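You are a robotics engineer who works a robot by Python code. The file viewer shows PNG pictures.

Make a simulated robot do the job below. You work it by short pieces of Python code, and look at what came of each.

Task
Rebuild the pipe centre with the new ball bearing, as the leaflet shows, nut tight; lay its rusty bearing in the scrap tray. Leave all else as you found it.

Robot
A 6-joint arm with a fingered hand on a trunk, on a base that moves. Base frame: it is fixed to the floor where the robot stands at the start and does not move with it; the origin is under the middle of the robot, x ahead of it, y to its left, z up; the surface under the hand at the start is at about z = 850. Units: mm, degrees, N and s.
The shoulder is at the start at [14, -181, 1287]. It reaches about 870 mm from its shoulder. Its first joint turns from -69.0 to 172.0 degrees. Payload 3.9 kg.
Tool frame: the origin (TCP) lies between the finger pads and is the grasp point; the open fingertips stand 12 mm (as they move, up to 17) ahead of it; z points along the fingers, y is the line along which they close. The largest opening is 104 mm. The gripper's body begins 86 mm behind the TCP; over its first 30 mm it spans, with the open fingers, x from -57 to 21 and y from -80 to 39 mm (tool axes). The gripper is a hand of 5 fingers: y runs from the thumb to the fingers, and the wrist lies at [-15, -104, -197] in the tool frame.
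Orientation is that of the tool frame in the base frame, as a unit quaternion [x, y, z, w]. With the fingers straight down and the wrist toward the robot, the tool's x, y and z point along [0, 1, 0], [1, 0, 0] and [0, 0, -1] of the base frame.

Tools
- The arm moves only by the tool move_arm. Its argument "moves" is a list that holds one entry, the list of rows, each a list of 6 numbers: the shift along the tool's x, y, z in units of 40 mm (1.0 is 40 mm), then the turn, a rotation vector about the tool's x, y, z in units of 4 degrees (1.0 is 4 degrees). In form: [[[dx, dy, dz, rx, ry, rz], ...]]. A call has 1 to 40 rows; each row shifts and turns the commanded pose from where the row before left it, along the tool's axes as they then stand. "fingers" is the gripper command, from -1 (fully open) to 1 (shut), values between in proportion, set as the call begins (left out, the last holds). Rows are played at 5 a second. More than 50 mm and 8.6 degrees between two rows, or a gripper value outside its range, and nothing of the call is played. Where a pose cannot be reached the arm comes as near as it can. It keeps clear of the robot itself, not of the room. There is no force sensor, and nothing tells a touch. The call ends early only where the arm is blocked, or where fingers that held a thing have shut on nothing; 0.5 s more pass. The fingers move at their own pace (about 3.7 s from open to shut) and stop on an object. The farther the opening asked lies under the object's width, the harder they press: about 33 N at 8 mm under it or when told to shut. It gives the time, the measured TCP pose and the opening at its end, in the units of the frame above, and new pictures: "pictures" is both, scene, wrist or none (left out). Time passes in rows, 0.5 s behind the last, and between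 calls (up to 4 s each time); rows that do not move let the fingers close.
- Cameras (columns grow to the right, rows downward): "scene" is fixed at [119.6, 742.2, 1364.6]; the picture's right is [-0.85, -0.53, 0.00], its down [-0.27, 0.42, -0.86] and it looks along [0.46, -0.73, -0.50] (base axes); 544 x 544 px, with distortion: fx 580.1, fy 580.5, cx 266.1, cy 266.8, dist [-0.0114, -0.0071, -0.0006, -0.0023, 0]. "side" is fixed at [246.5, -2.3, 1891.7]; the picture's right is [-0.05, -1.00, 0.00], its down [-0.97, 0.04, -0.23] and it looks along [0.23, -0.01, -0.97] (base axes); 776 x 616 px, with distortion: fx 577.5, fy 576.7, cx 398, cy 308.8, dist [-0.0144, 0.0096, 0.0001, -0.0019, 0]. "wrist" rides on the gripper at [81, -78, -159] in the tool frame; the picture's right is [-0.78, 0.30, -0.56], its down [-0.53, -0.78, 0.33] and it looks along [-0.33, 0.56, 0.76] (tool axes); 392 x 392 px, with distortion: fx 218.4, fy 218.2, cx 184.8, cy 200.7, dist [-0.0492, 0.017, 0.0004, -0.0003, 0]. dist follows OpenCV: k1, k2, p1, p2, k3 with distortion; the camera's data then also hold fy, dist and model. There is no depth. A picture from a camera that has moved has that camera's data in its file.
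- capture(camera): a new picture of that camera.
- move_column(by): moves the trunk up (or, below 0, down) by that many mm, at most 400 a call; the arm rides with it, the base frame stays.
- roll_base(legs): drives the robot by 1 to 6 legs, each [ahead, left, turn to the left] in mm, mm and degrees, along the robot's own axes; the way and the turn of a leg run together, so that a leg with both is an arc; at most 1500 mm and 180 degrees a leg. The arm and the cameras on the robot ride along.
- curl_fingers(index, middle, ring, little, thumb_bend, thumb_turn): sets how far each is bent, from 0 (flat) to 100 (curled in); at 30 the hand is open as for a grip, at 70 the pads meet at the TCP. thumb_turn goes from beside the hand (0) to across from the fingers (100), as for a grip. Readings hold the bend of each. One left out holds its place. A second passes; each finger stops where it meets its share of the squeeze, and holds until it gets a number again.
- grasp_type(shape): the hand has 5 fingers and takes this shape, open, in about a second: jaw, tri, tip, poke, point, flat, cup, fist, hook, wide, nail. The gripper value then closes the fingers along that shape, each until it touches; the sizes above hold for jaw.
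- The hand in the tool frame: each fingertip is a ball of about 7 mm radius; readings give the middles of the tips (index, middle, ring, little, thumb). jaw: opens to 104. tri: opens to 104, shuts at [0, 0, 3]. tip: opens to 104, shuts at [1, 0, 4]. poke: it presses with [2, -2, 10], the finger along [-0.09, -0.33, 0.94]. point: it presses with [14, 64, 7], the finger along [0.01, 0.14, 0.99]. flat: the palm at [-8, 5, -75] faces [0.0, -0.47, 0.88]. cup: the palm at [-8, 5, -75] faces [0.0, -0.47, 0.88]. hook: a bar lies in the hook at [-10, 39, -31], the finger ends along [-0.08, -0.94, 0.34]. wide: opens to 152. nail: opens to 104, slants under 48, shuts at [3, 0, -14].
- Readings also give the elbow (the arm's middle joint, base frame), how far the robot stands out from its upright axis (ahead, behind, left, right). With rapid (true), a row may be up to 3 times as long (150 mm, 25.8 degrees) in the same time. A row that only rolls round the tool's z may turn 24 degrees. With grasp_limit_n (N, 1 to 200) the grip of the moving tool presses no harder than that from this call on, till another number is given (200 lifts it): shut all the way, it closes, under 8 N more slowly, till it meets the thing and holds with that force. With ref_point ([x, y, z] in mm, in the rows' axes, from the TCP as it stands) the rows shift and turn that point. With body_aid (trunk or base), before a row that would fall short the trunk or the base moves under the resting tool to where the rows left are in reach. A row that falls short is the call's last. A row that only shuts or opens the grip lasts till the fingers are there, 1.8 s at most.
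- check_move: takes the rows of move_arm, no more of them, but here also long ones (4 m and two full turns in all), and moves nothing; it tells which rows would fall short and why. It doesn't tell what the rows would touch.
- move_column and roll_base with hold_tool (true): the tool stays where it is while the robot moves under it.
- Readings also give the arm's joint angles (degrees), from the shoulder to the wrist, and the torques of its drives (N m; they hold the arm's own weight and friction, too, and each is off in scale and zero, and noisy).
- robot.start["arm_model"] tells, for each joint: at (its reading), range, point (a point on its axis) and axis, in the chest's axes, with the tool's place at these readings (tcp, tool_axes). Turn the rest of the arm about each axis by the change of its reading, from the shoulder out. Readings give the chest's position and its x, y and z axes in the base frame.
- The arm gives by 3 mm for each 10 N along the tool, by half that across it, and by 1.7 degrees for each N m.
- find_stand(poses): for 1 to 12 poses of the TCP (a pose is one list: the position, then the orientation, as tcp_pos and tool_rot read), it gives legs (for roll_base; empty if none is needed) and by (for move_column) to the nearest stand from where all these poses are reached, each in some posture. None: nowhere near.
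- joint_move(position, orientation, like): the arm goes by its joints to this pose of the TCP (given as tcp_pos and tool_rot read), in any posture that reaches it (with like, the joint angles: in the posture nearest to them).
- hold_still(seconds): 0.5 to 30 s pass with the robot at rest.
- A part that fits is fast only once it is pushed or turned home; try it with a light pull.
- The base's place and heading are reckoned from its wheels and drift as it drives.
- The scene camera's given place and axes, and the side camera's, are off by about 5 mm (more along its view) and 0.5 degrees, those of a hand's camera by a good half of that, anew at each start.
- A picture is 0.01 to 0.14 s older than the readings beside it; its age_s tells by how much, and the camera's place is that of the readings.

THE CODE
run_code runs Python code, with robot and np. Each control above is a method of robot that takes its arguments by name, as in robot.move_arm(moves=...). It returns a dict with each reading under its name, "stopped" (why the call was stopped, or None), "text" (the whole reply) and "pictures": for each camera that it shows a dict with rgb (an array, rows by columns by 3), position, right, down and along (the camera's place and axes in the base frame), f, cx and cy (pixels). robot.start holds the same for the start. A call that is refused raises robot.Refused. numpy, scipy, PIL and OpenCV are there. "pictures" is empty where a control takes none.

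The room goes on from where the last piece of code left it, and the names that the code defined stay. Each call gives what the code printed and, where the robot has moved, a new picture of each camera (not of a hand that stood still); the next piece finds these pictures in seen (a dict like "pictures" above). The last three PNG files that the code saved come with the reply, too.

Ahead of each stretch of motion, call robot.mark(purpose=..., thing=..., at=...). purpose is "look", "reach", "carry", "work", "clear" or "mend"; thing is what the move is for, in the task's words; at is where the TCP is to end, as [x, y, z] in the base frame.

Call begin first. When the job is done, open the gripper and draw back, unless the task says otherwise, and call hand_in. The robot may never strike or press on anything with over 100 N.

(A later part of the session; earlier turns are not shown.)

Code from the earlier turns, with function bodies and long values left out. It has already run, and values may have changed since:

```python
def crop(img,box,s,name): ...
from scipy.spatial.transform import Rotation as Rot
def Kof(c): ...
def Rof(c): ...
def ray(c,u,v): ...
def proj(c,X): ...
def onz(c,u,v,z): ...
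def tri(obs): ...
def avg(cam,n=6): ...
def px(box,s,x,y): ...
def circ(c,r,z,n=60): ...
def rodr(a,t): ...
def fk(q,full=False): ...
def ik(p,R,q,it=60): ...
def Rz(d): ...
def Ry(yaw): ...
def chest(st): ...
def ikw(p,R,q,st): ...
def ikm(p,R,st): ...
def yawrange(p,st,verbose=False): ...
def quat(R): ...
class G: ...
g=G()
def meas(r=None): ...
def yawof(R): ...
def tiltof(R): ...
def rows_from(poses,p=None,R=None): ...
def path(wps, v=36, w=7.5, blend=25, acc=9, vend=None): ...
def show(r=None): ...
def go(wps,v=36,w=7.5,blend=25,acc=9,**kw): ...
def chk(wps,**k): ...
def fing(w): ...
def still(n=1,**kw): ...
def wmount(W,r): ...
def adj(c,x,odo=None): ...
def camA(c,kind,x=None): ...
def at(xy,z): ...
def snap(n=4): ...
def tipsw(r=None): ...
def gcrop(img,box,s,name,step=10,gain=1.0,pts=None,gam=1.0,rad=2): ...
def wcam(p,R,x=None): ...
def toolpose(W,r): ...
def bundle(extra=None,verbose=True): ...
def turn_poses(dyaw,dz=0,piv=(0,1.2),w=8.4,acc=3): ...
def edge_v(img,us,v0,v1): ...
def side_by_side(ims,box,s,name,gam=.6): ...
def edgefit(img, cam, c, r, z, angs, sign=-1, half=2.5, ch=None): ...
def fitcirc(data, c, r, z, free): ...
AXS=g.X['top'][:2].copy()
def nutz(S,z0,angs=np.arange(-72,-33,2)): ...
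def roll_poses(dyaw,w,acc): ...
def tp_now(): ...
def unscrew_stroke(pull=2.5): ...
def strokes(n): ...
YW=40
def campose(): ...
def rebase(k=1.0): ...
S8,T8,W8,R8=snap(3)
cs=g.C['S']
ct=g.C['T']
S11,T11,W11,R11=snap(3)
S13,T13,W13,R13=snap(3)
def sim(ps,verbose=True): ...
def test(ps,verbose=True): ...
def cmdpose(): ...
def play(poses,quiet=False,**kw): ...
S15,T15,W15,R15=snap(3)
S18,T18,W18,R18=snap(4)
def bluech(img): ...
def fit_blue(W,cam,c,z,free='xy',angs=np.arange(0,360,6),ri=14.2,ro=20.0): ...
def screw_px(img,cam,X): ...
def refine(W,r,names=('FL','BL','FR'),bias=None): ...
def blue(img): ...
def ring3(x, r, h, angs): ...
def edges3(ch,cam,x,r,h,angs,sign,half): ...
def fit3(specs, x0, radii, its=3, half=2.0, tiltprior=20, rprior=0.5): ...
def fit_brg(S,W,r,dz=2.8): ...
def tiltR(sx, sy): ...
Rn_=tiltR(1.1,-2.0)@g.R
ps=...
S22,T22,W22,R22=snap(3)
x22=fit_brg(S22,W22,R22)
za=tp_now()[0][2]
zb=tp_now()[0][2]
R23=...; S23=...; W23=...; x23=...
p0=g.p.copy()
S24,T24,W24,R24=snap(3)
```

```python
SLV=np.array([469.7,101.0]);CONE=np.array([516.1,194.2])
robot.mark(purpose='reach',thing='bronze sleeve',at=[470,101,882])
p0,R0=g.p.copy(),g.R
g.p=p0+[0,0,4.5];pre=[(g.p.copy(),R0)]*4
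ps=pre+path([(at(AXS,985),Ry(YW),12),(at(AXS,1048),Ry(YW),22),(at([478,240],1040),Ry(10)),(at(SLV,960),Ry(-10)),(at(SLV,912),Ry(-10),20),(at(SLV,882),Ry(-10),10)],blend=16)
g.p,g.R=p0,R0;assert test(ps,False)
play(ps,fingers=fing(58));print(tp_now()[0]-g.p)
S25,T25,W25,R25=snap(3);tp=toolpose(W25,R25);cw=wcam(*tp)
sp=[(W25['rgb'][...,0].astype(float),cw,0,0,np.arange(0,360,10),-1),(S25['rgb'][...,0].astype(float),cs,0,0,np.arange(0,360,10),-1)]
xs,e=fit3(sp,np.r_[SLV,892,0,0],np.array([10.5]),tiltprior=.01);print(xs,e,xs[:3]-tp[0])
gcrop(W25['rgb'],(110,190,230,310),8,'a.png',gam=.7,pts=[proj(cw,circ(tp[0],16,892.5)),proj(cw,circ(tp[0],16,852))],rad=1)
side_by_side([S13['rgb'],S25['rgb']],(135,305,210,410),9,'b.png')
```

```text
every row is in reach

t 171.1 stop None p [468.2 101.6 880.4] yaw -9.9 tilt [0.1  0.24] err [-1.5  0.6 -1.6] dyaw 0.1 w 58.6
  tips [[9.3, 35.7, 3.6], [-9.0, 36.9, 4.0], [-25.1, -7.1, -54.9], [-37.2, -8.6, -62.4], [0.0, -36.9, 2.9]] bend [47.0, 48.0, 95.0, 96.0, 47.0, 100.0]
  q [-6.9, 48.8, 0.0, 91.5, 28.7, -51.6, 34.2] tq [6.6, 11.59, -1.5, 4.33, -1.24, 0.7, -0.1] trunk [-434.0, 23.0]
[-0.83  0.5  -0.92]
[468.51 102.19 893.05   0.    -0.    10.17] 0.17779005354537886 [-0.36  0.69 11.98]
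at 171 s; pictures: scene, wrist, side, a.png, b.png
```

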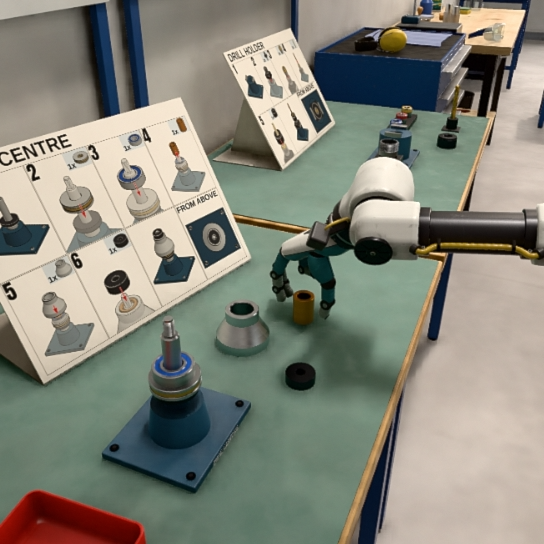

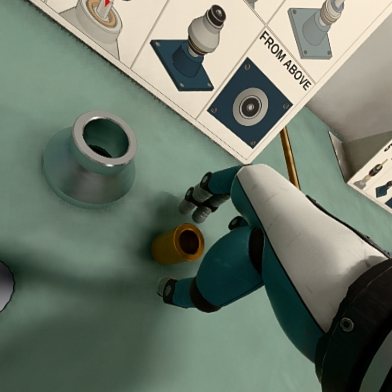

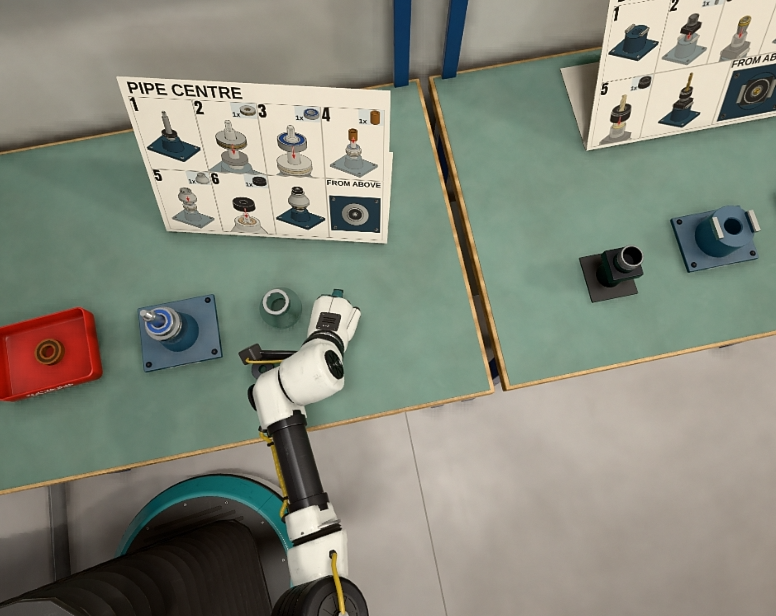

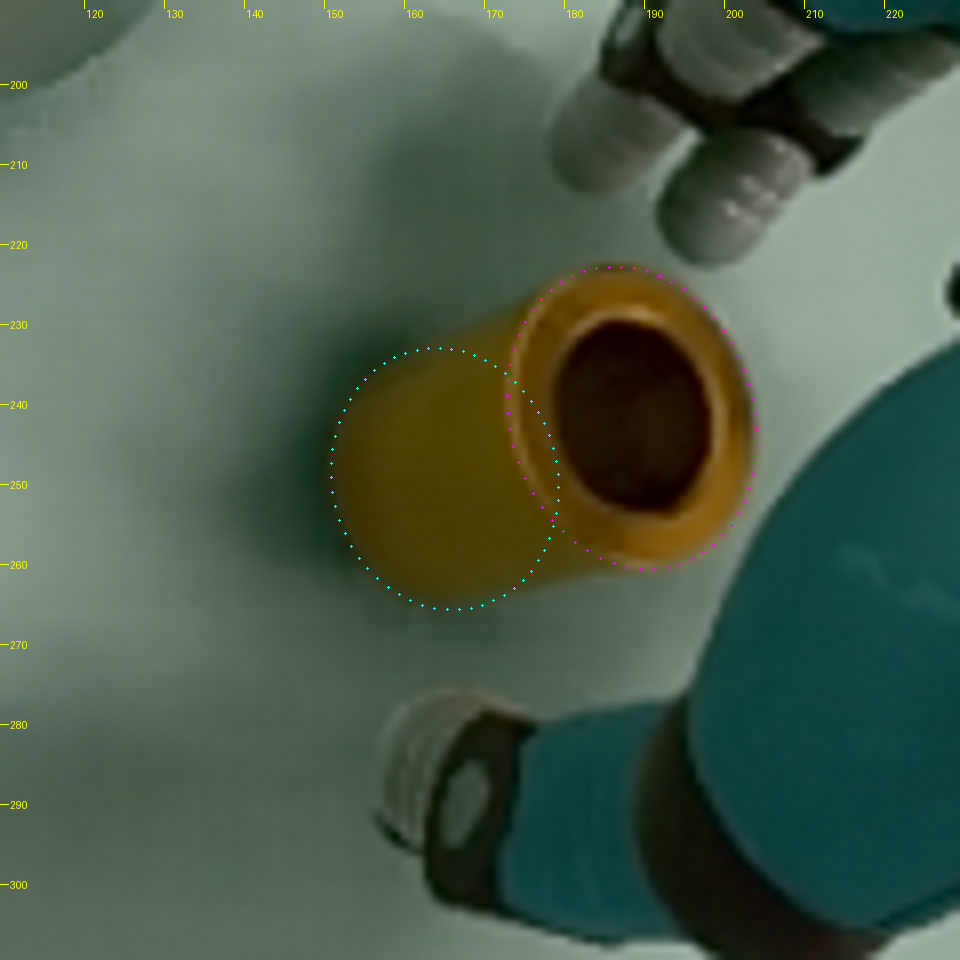

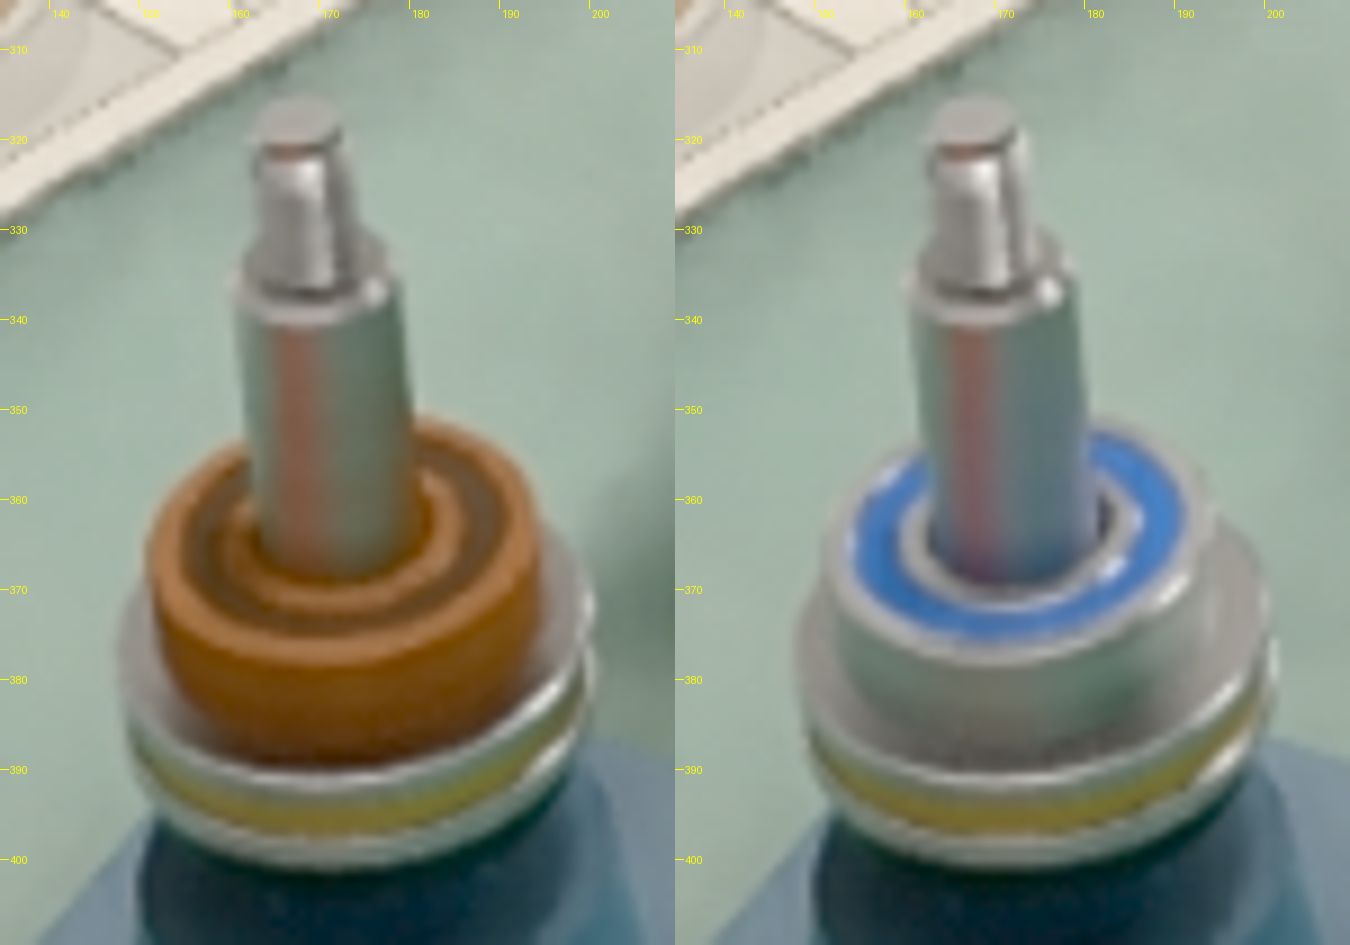

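```python
still(1,fingers=1.0,grasp_limit_n=18)
assert 16<g.last['grip_width']<32
robot.mark(purpose='carry',thing='bronze sleeve',at=[478,378,982])
b=g.p[:2].copy();XY=AXS+[.6,0]
wps=[(at(b,900),Ry(-10),9),(at(b,975),Ry(-10)),(at([480,250],1064),Ry(10)),(at(XY,1066),Ry(YW)),(at(XY,1052),Ry(YW),9),(at(XY,1030),Ry(YW),6)]
ps=path(wps,v=32,blend=12,acc=7);assert test(ps,False)
play(ps);print(tp_now()[0]-g.p)
S26,T26,W26,R26=snap(4);tp=refine(W26,R26);cw=wcam(*tp);print(tp[0])
gcrop(W26['rgb'],(110,190,230,310),8,'a.png',gam=.7,pts=[proj(cw,circ(AXS,16,tp[0][2]+11.5)),proj(cw,circ(AXS,16,tp[0][2]-29))],rad=1)
gcrop(S26['rgb'],(120,265,215,360),11,'b.png',gam=.7,pts=[proj(cs,circ(AXS,16,tp[0][2]+11.5)),proj(cs,circ(AXS,16,tp[0][2]-29))],rad=1)
```

```text
t 173.4 stop None p [467.8 101.5 880.2] yaw -9.9 tilt [0.1  0.24] err [-1.9  0.5 -1.8] dyaw 0.1 w 23.3
  tips [[9.3, 17.3, 4.1], [-10.0, 18.1, 2.5], [-24.4, -7.0, -61.4], [-35.8, -8.7, -67.8], [-0.1, -22.3, 3.1]] bend [62.0, 62.0, 99.0, 100.0, 59.0, 100.0]
  q [-6.9, 48.8, 0.0, 91.5, 28.7, -51.6, 34.2] tq [7.08, 12.19, -1.44, 4.49, -1.13, 0.73, -0.1] trunk [-434.0, 23.0]
every row is in reach

t 178.2 stop None p [ 478.2  378.3 1028.6] yaw 39.8 tilt [-0.2  -0.16] err [-0.3  -0.02 -1.4 ] dyaw -0.2 w 21.7
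  tips [[9.3, 17.3, 4.1], [-9.5, 17.7, 4.0], [-24.9, -5.0, -66.0], [-37.2, -6.0, -70.6], [-0.1, -21.4, 2.8]] bend [62.0, 62.0, 100.0, 100.0, 58.0, 100.0]
  q [21.6, 21.0, 0.0, 111.8, 34.9, -95.5, -10.8] tq [13.6, 4.12, -1.43, 6.17, -0.61, 0.95, -0.12] trunk [-434.0, 23.0]
[ 0.3  -0.17 -1.11]
[ 478.8   378.73 1028.62]
at 178 s; pictures: scene, wrist, side, a.png, b.png
```

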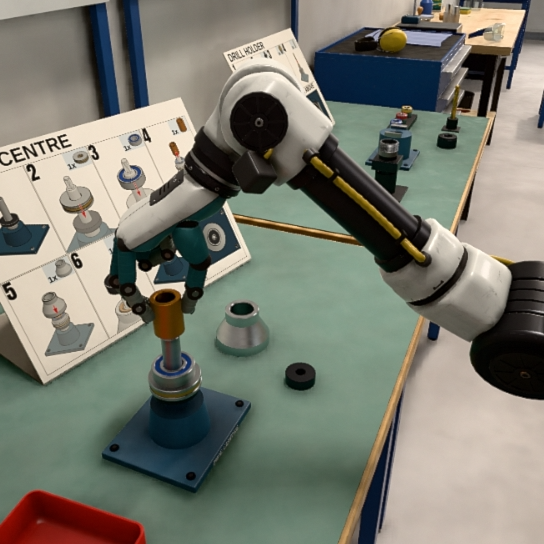

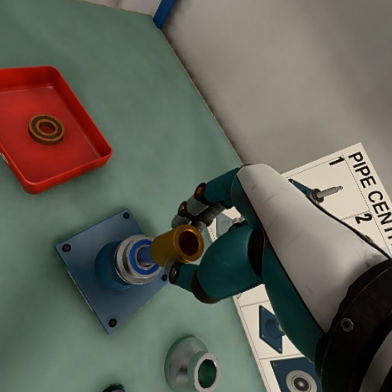

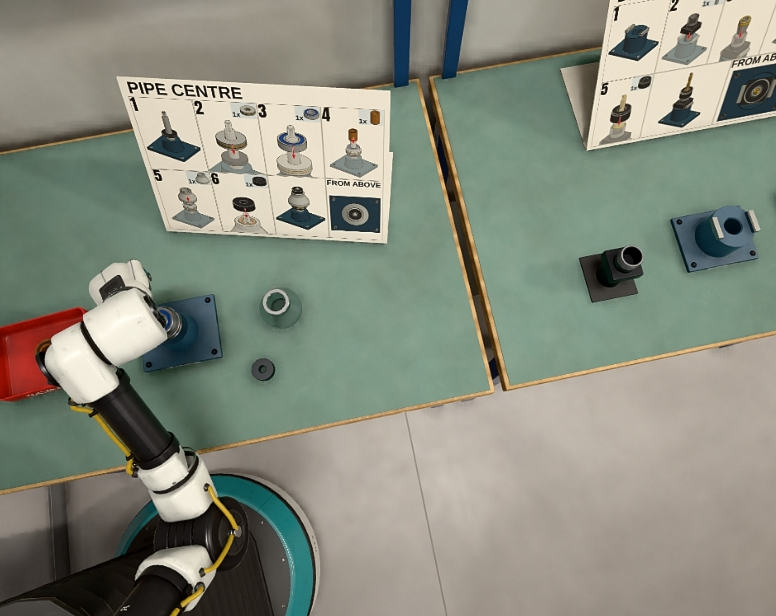

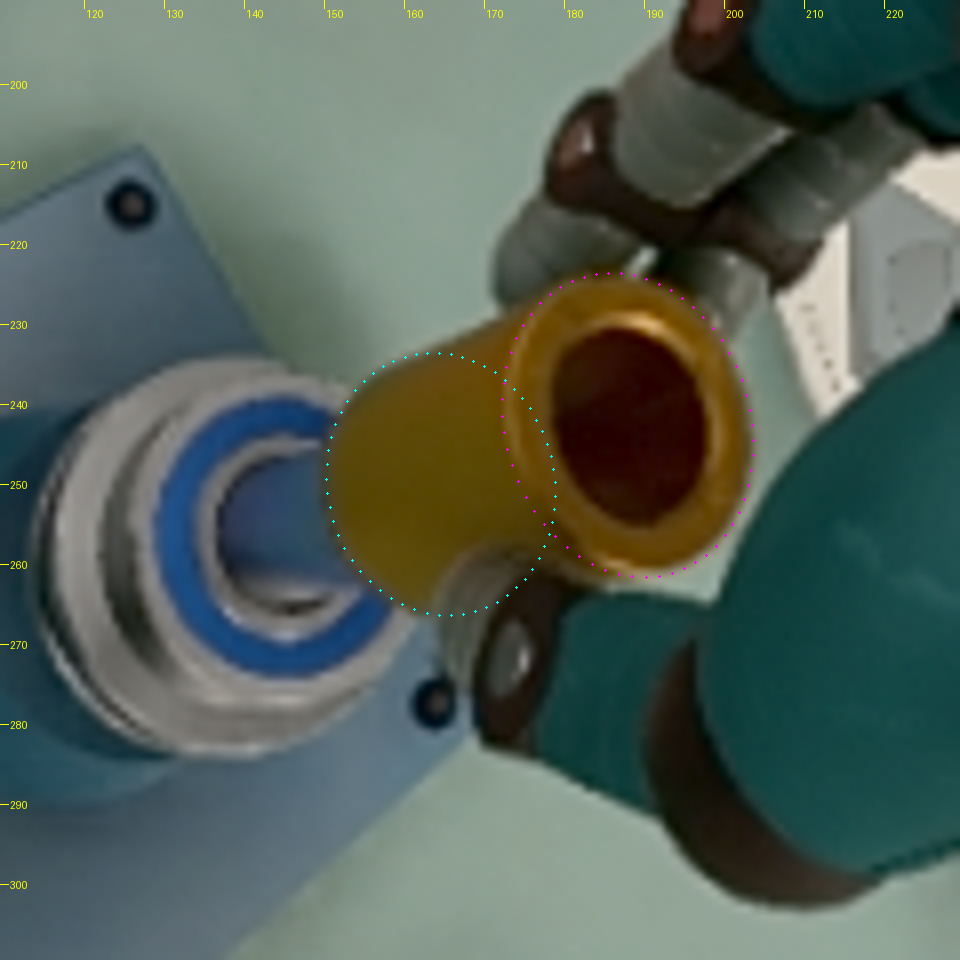

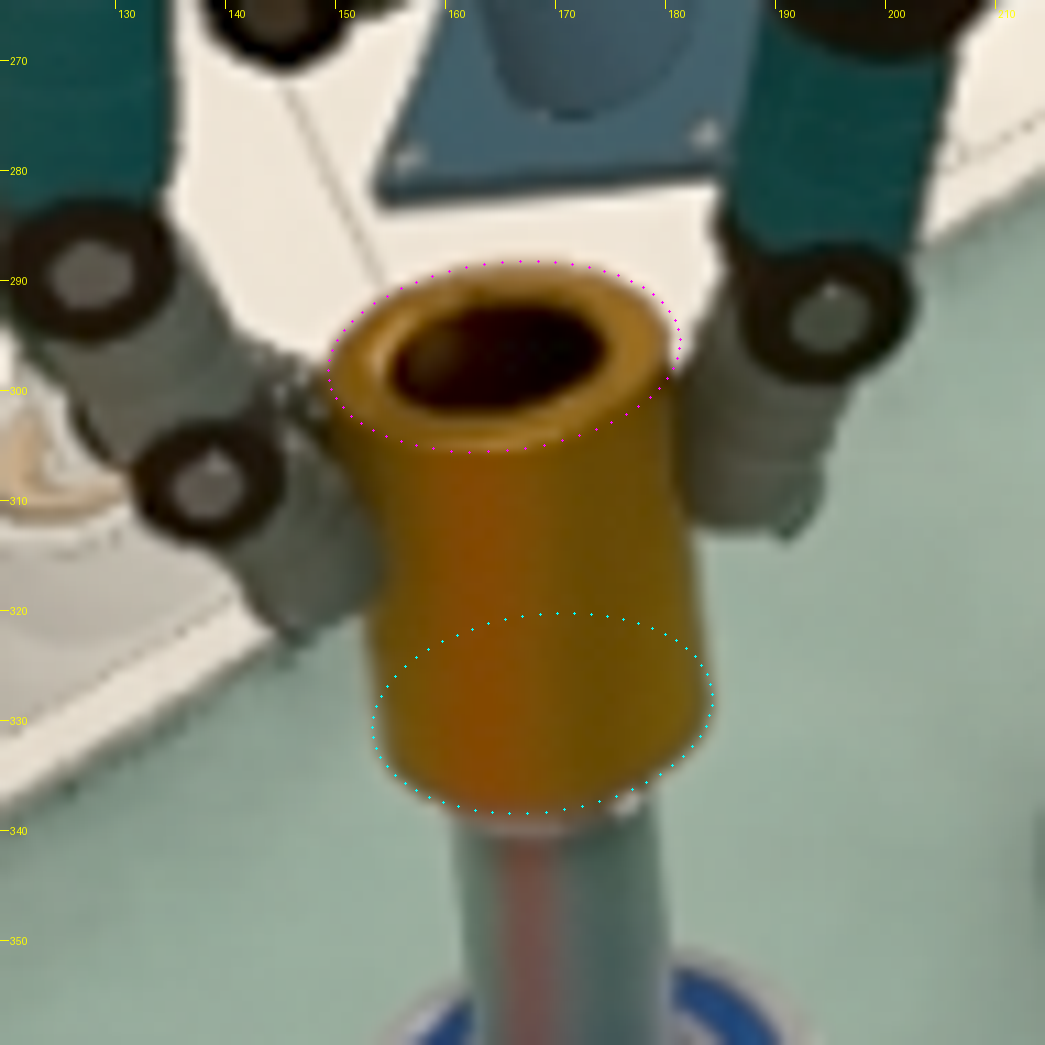

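```python
g.p[2]=tp[0][2];p0=g.p.copy();XY=p0[:2]+[.1,-.3]
play(path([(at(XY,1024),g.R,4),(at(XY,1012),g.R,3.5)],blend=1,acc=2));e=tp_now()[0]-g.p;print(e)
if e[2]<3:
    play(path([(at(XY,980),g.R,6)],acc=2));print(tp_now()[0]-g.p)
S27,T27,W27,R27=snap(3);tp=refine(W27,R27);cw=wcam(*tp);print(tp[0])
side_by_side([S11['rgb'],S27['rgb']],(135,305,210,410),9,'a.png')
```

```text
t 179.9 stop None p [ 478.3  379.1 1013.7] yaw 39.8 tilt [-0.15 -0.06] err [-0.3   1.08  1.7 ] dyaw -0.2 w 21.7
  tips [[9.3, 17.3, 4.1], [-9.5, 17.7, 4.0], [-24.9, -5.0, -66.0], [-37.2, -6.0, -70.6], [-0.1, -20.7, 3.4]] bend [62.0, 62.0, 100.0, 100.0, 58.0, 100.0]
  q [20.2, 20.5, 0.0, 110.6, 34.2, -93.2, -12.0] tq [13.57, 4.32, -1.47, 6.11, -0.59, 0.97, -0.15] trunk [-434.0, 23.0]
[0.48 0.64 1.55]
t 182.0 stop None p [477.9 377.6 983.6] yaw 39.8 tilt [0.26 0.01] err [-0.7  -0.42  3.6 ] dyaw -0.2 w 21.7
  tips [[9.3, 17.3, 4.1], [-9.5, 17.7, 4.0], [-24.9, -5.0, -66.0], [-37.2, -6.0, -70.6], [1.0, -22.3, 3.5]] bend [62.0, 63.0, 100.0, 100.0, 58.0, 100.0]
  q [17.6, 19.4, 0.0, 108.1, 32.8, -88.6, -14.3] tq [10.7, 3.44, -1.4, 4.25, -0.27, 0.32, -0.19] trunk [-434.0, 23.0]
[ 0.05 -0.03  3.62]
[478.87 378.59 983.24]
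at 182 s; pictures: scene, wrist, side, a.png
```

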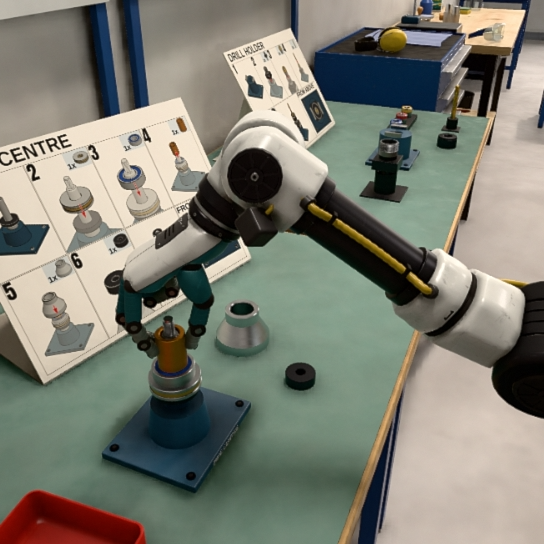

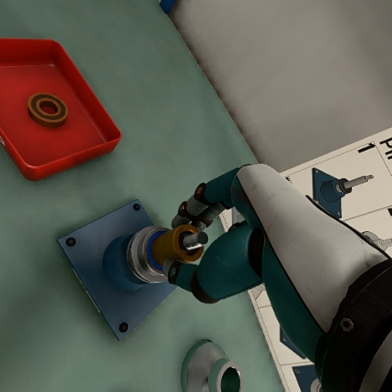

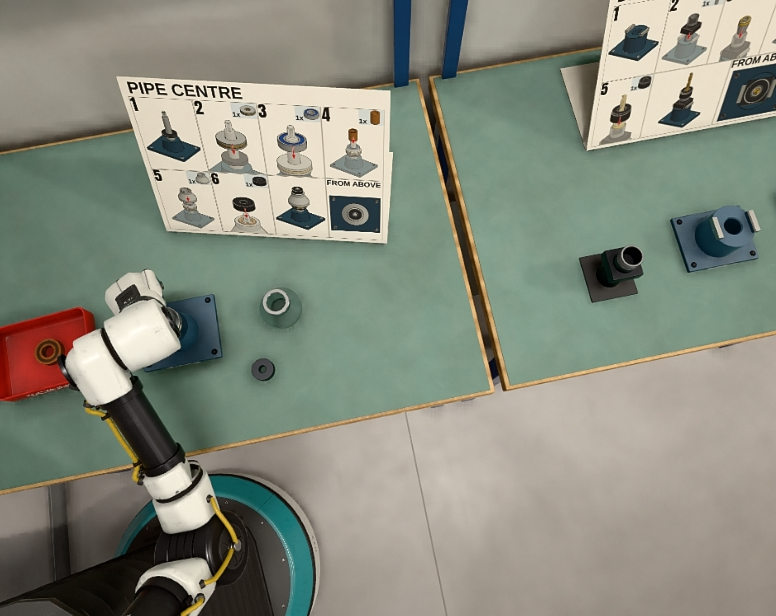

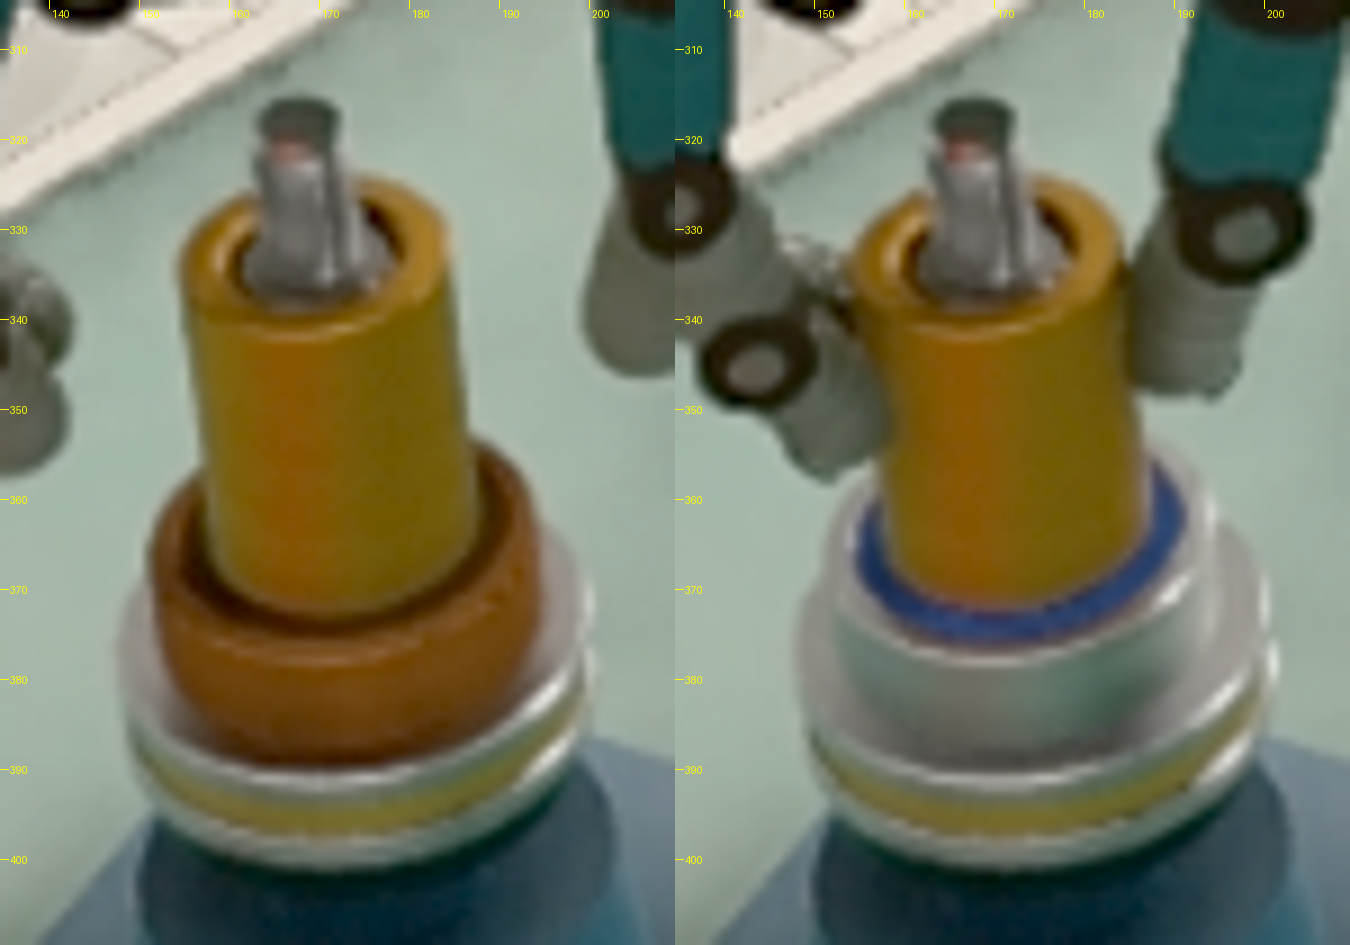

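```python
robot.mark(purpose='reach',thing='cone',at=[516,194,902])
g.p=g.p+[.3,.3,1.5]
p0,R0=g.p.copy(),g.R
g.p=p0+[0,0,2];pre=[(g.p.copy(),R0)]*4
ps=pre+path([(at(AXS,1005),Ry(YW),12),(at(AXS,1048),Ry(YW),22),(at(AXS*.5+CONE*.5,1046),Ry(34)),(at(CONE,975),Ry(30)),(at(CONE,930),Ry(30),20),(at(CONE,902.5),Ry(30),10)],blend=16)
g.p,g.R=p0,R0;assert test(ps,False)
play(ps,fingers=fing(62));print(tp_now()[0]-g.p)
S28,T28,W28,R28=snap(3);tp=toolpose(W28,R28);cw=wcam(*tp)
sp=[(W28['rgb'].mean(2),cw,0,0,np.arange(0,360,10),-1),(S28['rgb'].mean(2),cs,0,0,np.arange(0,360,10),-1)]
xs,e=fit3(sp,np.r_[CONE,905.5,0,0],np.array([16.5]),tiltprior=.01);print(xs,e,xs[:3]-tp[0])
gcrop(W28['rgb'],(110,190,230,310),8,'a.png',gam=.7,pts=[proj(cw,circ(tp[0],22.7,905.5)),proj(cw,circ(tp[0],38,852))],rad=1)
```

```text
every row is in reach

t 186.7 stop None p [515.2 194.6 901.7] yaw 30.0 tilt [-0.3   0.17] err [-0.9  0.4 -0.8] dyaw -0.0 w 61.8
  tips [[9.5, 38.1, 4.2], [-9.1, 37.4, 4.1], [-24.9, -6.9, -55.9], [-35.8, -7.8, -62.4], [-0.3, -38.8, 3.7]] bend [46.0, 46.0, 95.0, 96.0, 46.0, 100.0]
  q [12.2, 41.4, 0.0, 84.5, 53.1, -63.2, -20.6] tq [10.78, 9.89, -1.37, 5.63, -0.67, 0.78, -0.07] trunk [-434.0, 23.0]
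[-0.62  0.67 -1.48]
[516.47 192.83 904.53   0.    -0.    16.71] 0.23043496484571102 [ 1.   -2.03  3.51]
at 187 s; pictures: scene, wrist, side, a.png
```

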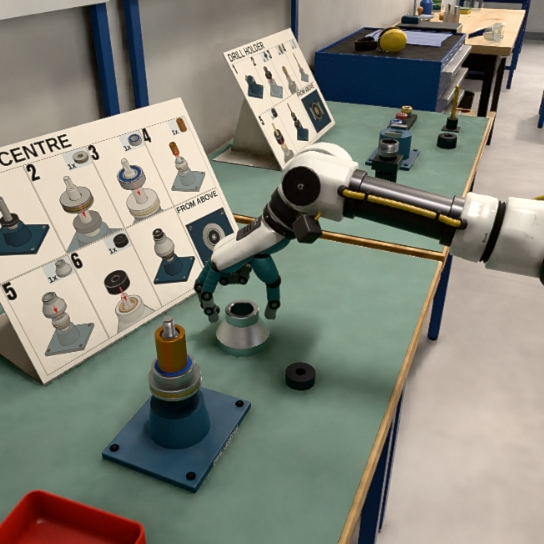

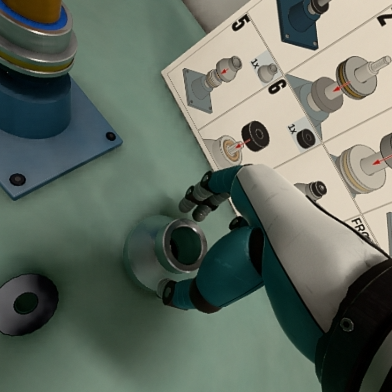

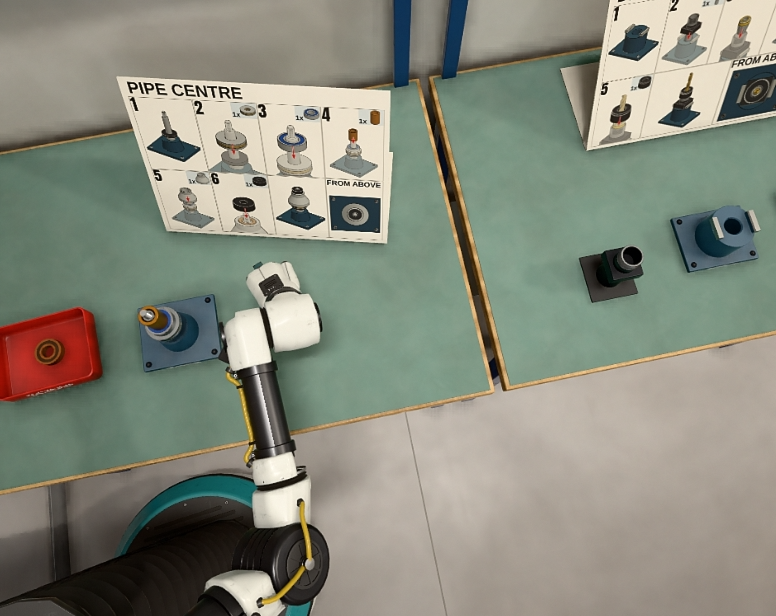

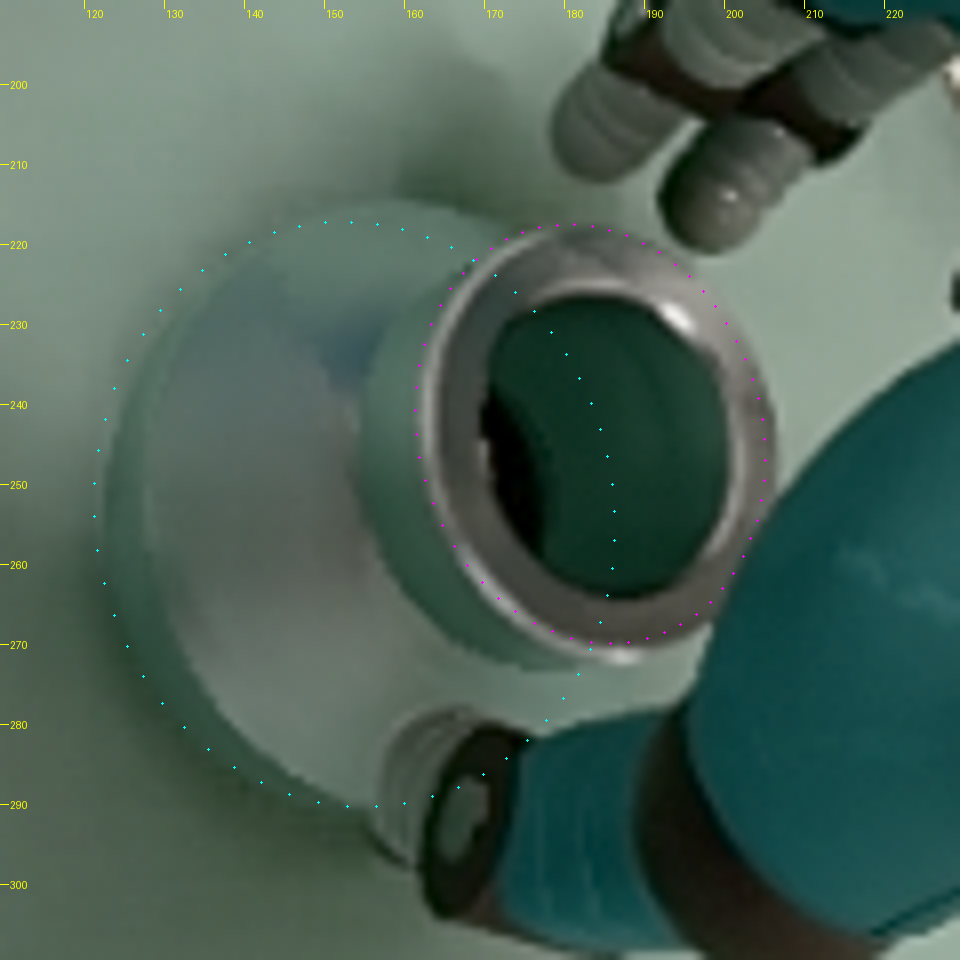

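```python
p1=g.p+[.8,-1.4,.6]
play([(p1,g.R)]*6,fingers=1.0,grasp_limit_n=30)
assert 28<g.last['grip_width']<44
robot.mark(purpose='carry',thing='cone',at=[478,378,990])
b=g.p[:2].copy();XY=AXS+[.8,0]
wps=[(at(b,920),Ry(30),8),(at(b,1000),Ry(31)),(at(AXS*.5+CONE*.5,1088),Ry(35)),(at(XY,1088),Ry(YW)),(at(XY,1072),Ry(YW),10),(at(XY,1038),Ry(YW),7)]
ps=path(wps,v=28,blend=12,acc=7);assert test(ps,False)
play(ps);print(tp_now()[0]-g.p)
S29,T29,W29,R29=snap(4);tp=refine(W29,R29);cw=wcam(*tp);print(tp[0])
zt=tp[0][2]+3.7
RINGS=[(23,0),(23,-14.5),(38,-40),(38,-54)]
gcrop(W29['rgb'],(110,190,230,310),8,'a.png',gam=.7,pts=[proj(cw,circ(AXS,r,zt+h)) for r,h in RINGS],rad=1)
gcrop(S29['rgb'],(120,275,215,370),11,'b.png',gam=.7,pts=[proj(cs,circ(AXS,r,zt+h)) for r,h in RINGS],rad=1)
gcrop(S8['rgb'],(125,310,220,405),11,'c.png',gam=.7,pts=[proj(cs,circ(AXS,r,994.3+h)) for r,h in RINGS],rad=1)
```

```text
t 188.3 stop None p [516.2 193.9 901.8] yaw 30.0 tilt [-0.3   0.17] err [-0.7  1.1 -1.3] dyaw -0.0 w 35.1
  tips [[8.6, 25.4, 3.5], [-8.6, 25.4, 4.7], [-24.4, -6.8, -60.3], [-36.1, -8.3, -65.8], [0.4, -28.0, 3.0]] bend [56.0, 57.0, 98.0, 99.0, 55.0, 100.0]
  q [12.5, 41.5, 0.0, 84.2, 53.4, -63.2, -20.9] tq [11.51, 10.8, -1.45, 5.63, -0.75, 0.8, -0.08] trunk [-434.0, 23.0]
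every row is in reach

t 193.4 stop None p [ 479.3  378.2 1038. ] yaw 40.0 tilt [-0.01  0.26] err [ 0.6  -0.12  0.  ] dyaw 0.0 w 32.9
  tips [[8.6, 25.4, 3.5], [-8.6, 25.4, 4.7], [-25.4, -4.5, -66.0], [-36.7, -5.6, -71.8], [0.4, -28.0, 3.0]] bend [56.0, 57.0, 100.0, 100.0, 55.0, 100.0]
  q [22.1, 21.8, 0.0, 112.8, 36.2, -96.3, -9.9] tq [17.27, 5.26, -1.4, 8.12, -0.6, 1.63, -0.01] trunk [-434.0, 23.0]
[ 0.07 -0.25  0.25]
[ 478.25  378.51 1037.52]
at 193 s; pictures: scene, wrist, side, a.png, b.png, c.png
```

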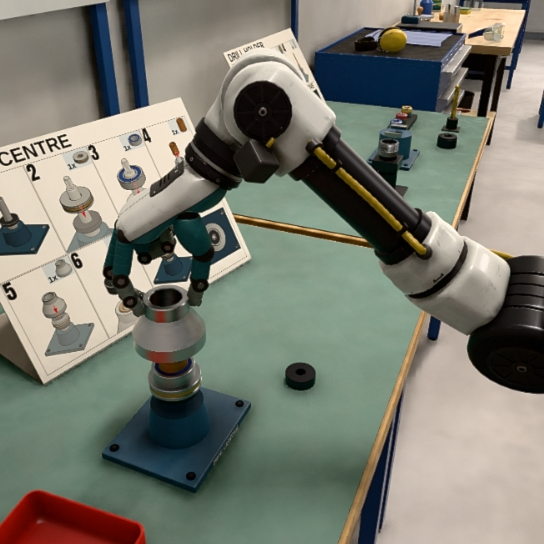

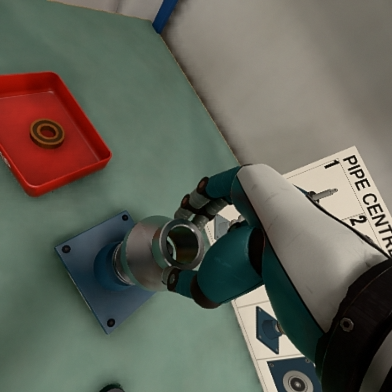

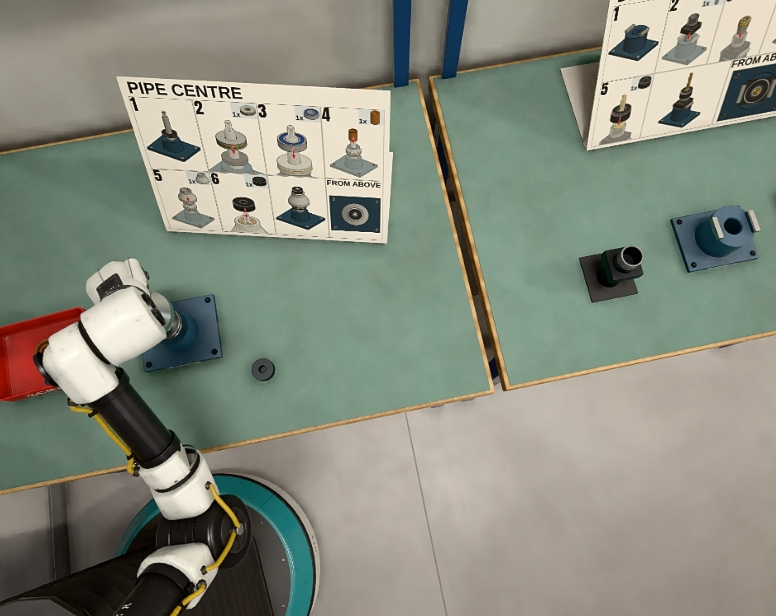

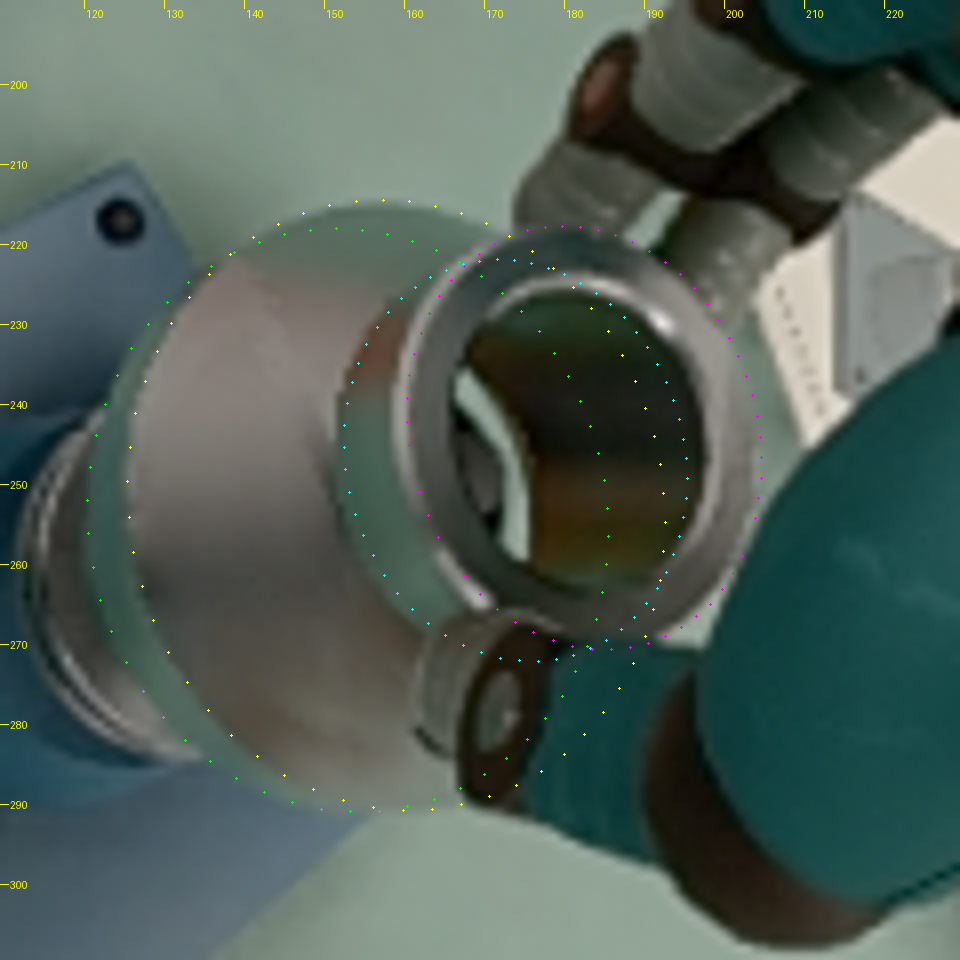

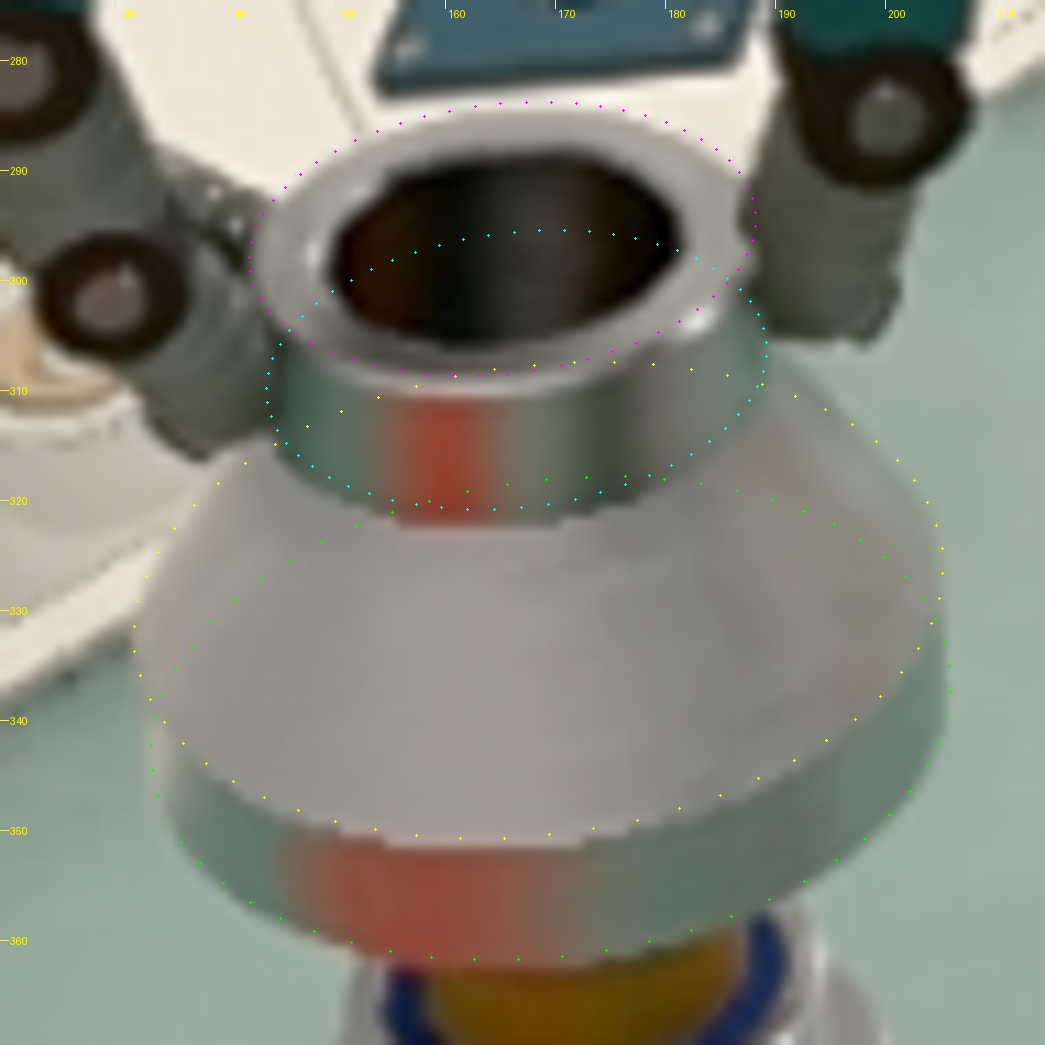

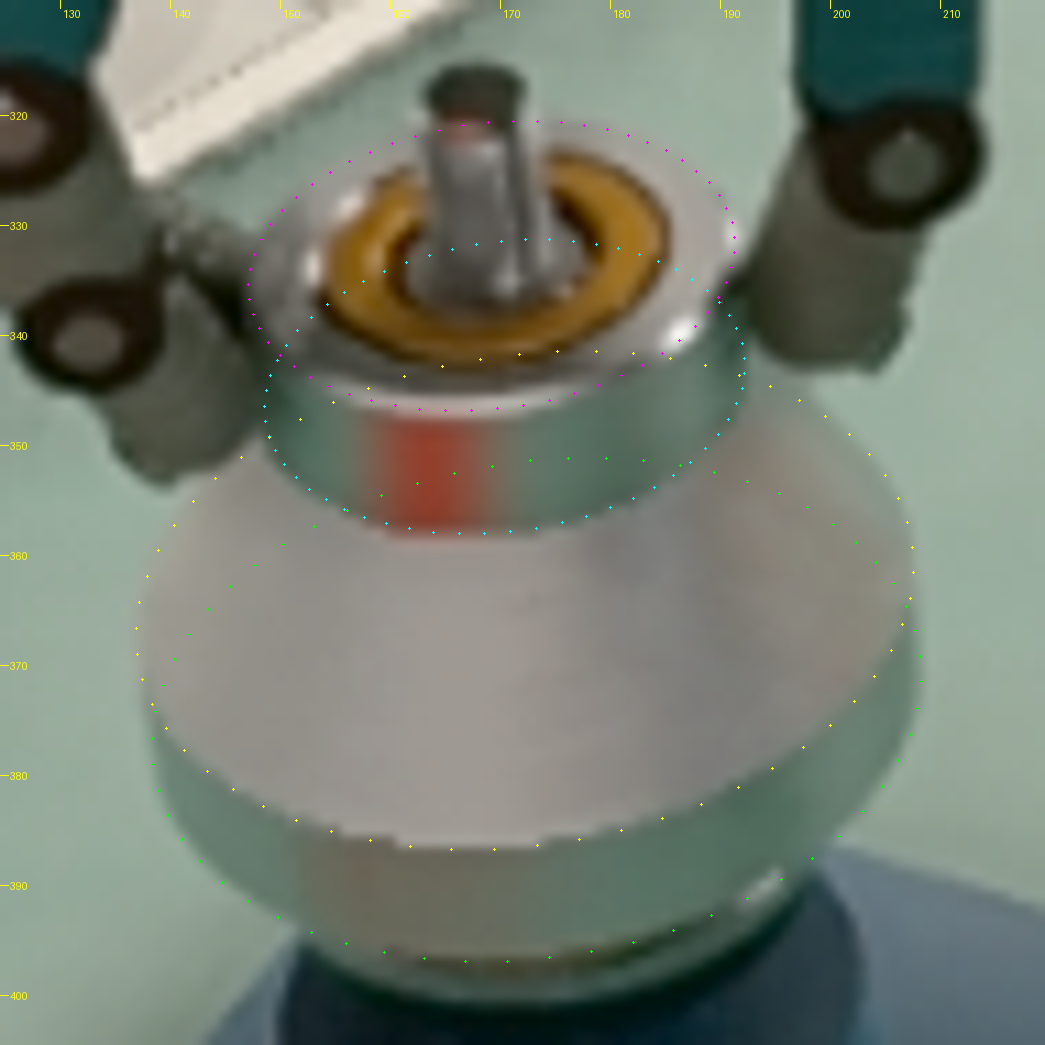

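```python
p0=g.p.copy();XY=p0[:2]+[.2,-.4]
play(path([(at(XY,1034),g.R,4),(at(XY,1021),g.R,3.5)],blend=1,acc=2));e=tp_now()[0]-g.p;print(e)
if e[2]<2.5:
    play(path([(at(XY,1007),g.R,6),(at(XY,996),g.R,3.5)],blend=1,acc=2));e=tp_now()[0]-g.p;print(e)
    if e[2]<2.5:
        play(path([(at(XY,987),g.R,3.5)],acc=2));e=tp_now()[0]-g.p;print(e)
S30,T30,W30,R30=snap(3);tp=refine(W30,R30);cw=wcam(*tp);print(tp[0])
side_by_side([S8['rgb'],S30['rgb']],(130,305,215,410),8,'a.png')
```

```text
t 195.1 stop None p [ 478.1  378.4 1019.8] yaw 40.0 tilt [-0.01  0.26] err [-0.8   0.48 -1.2 ] dyaw 0.0 w 32.9
  tips [[8.6, 25.4, 3.5], [-8.6, 25.4, 4.7], [-25.4, -4.5, -66.0], [-36.7, -5.6, -71.8], [0.4, -28.0, 3.0]] bend [56.0, 57.0, 100.0, 100.0, 55.0, 100.0]
  q [20.4, 21.1, 0.0, 111.5, 35.3, -93.9, -11.3] tq [17.07, 5.13, -1.42, 8.14, -0.59, 1.61, -0.03] trunk [-434.0, 23.0]
[-1.32 -0.44 -1.64]
t 197.0 stop None p [479.4 378.  993.8] yaw 40.0 tilt [-0.01  0.26] err [ 0.5   0.08 -2.2 ] dyaw 0.0 w 32.7
  tips [[8.6, 25.4, 3.5], [-9.2, 23.4, 4.0], [-25.4, -4.5, -66.0], [-36.7, -5.6, -71.8], [0.9, -27.9, 2.4]] bend [56.0, 57.0, 100.0, 100.0, 55.0, 100.0]
  q [18.4, 20.3, 0.0, 109.3, 34.2, -90.3, -13.3] tq [16.88, 5.09, -1.4, 8.41, -0.54, 1.59, -0.02] trunk [-434.0, 23.0]
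[ 0.28 -0.6  -2.23]
t 197.9 stop None p [479.1 377.1 992.1] yaw 39.9 tilt [0.04 0.36] err [ 0.2  -0.82  5.1 ] dyaw -0.1 w 32.7
  tips [[8.6, 25.4, 3.5], [-9.2, 23.4, 4.0], [-25.4, -4.5, -66.0], [-36.7, -5.6, -71.8], [-0.5, -28.0, 3.2]] bend [56.0, 57.0, 100.0, 100.0, 55.0, 100.0]
  q [18.1, 20.1, 0.0, 108.8, 33.9, -89.4, -13.8] tq [11.54, 4.05, -1.35, 4.8, -0.34, 0.44, -0.15] trunk [-434.0, 23.0]
[ 0.57 -0.57  4.89]
[479.17 377.95 990.69]
at 198 s; pictures: scene, wrist, side, a.png
```

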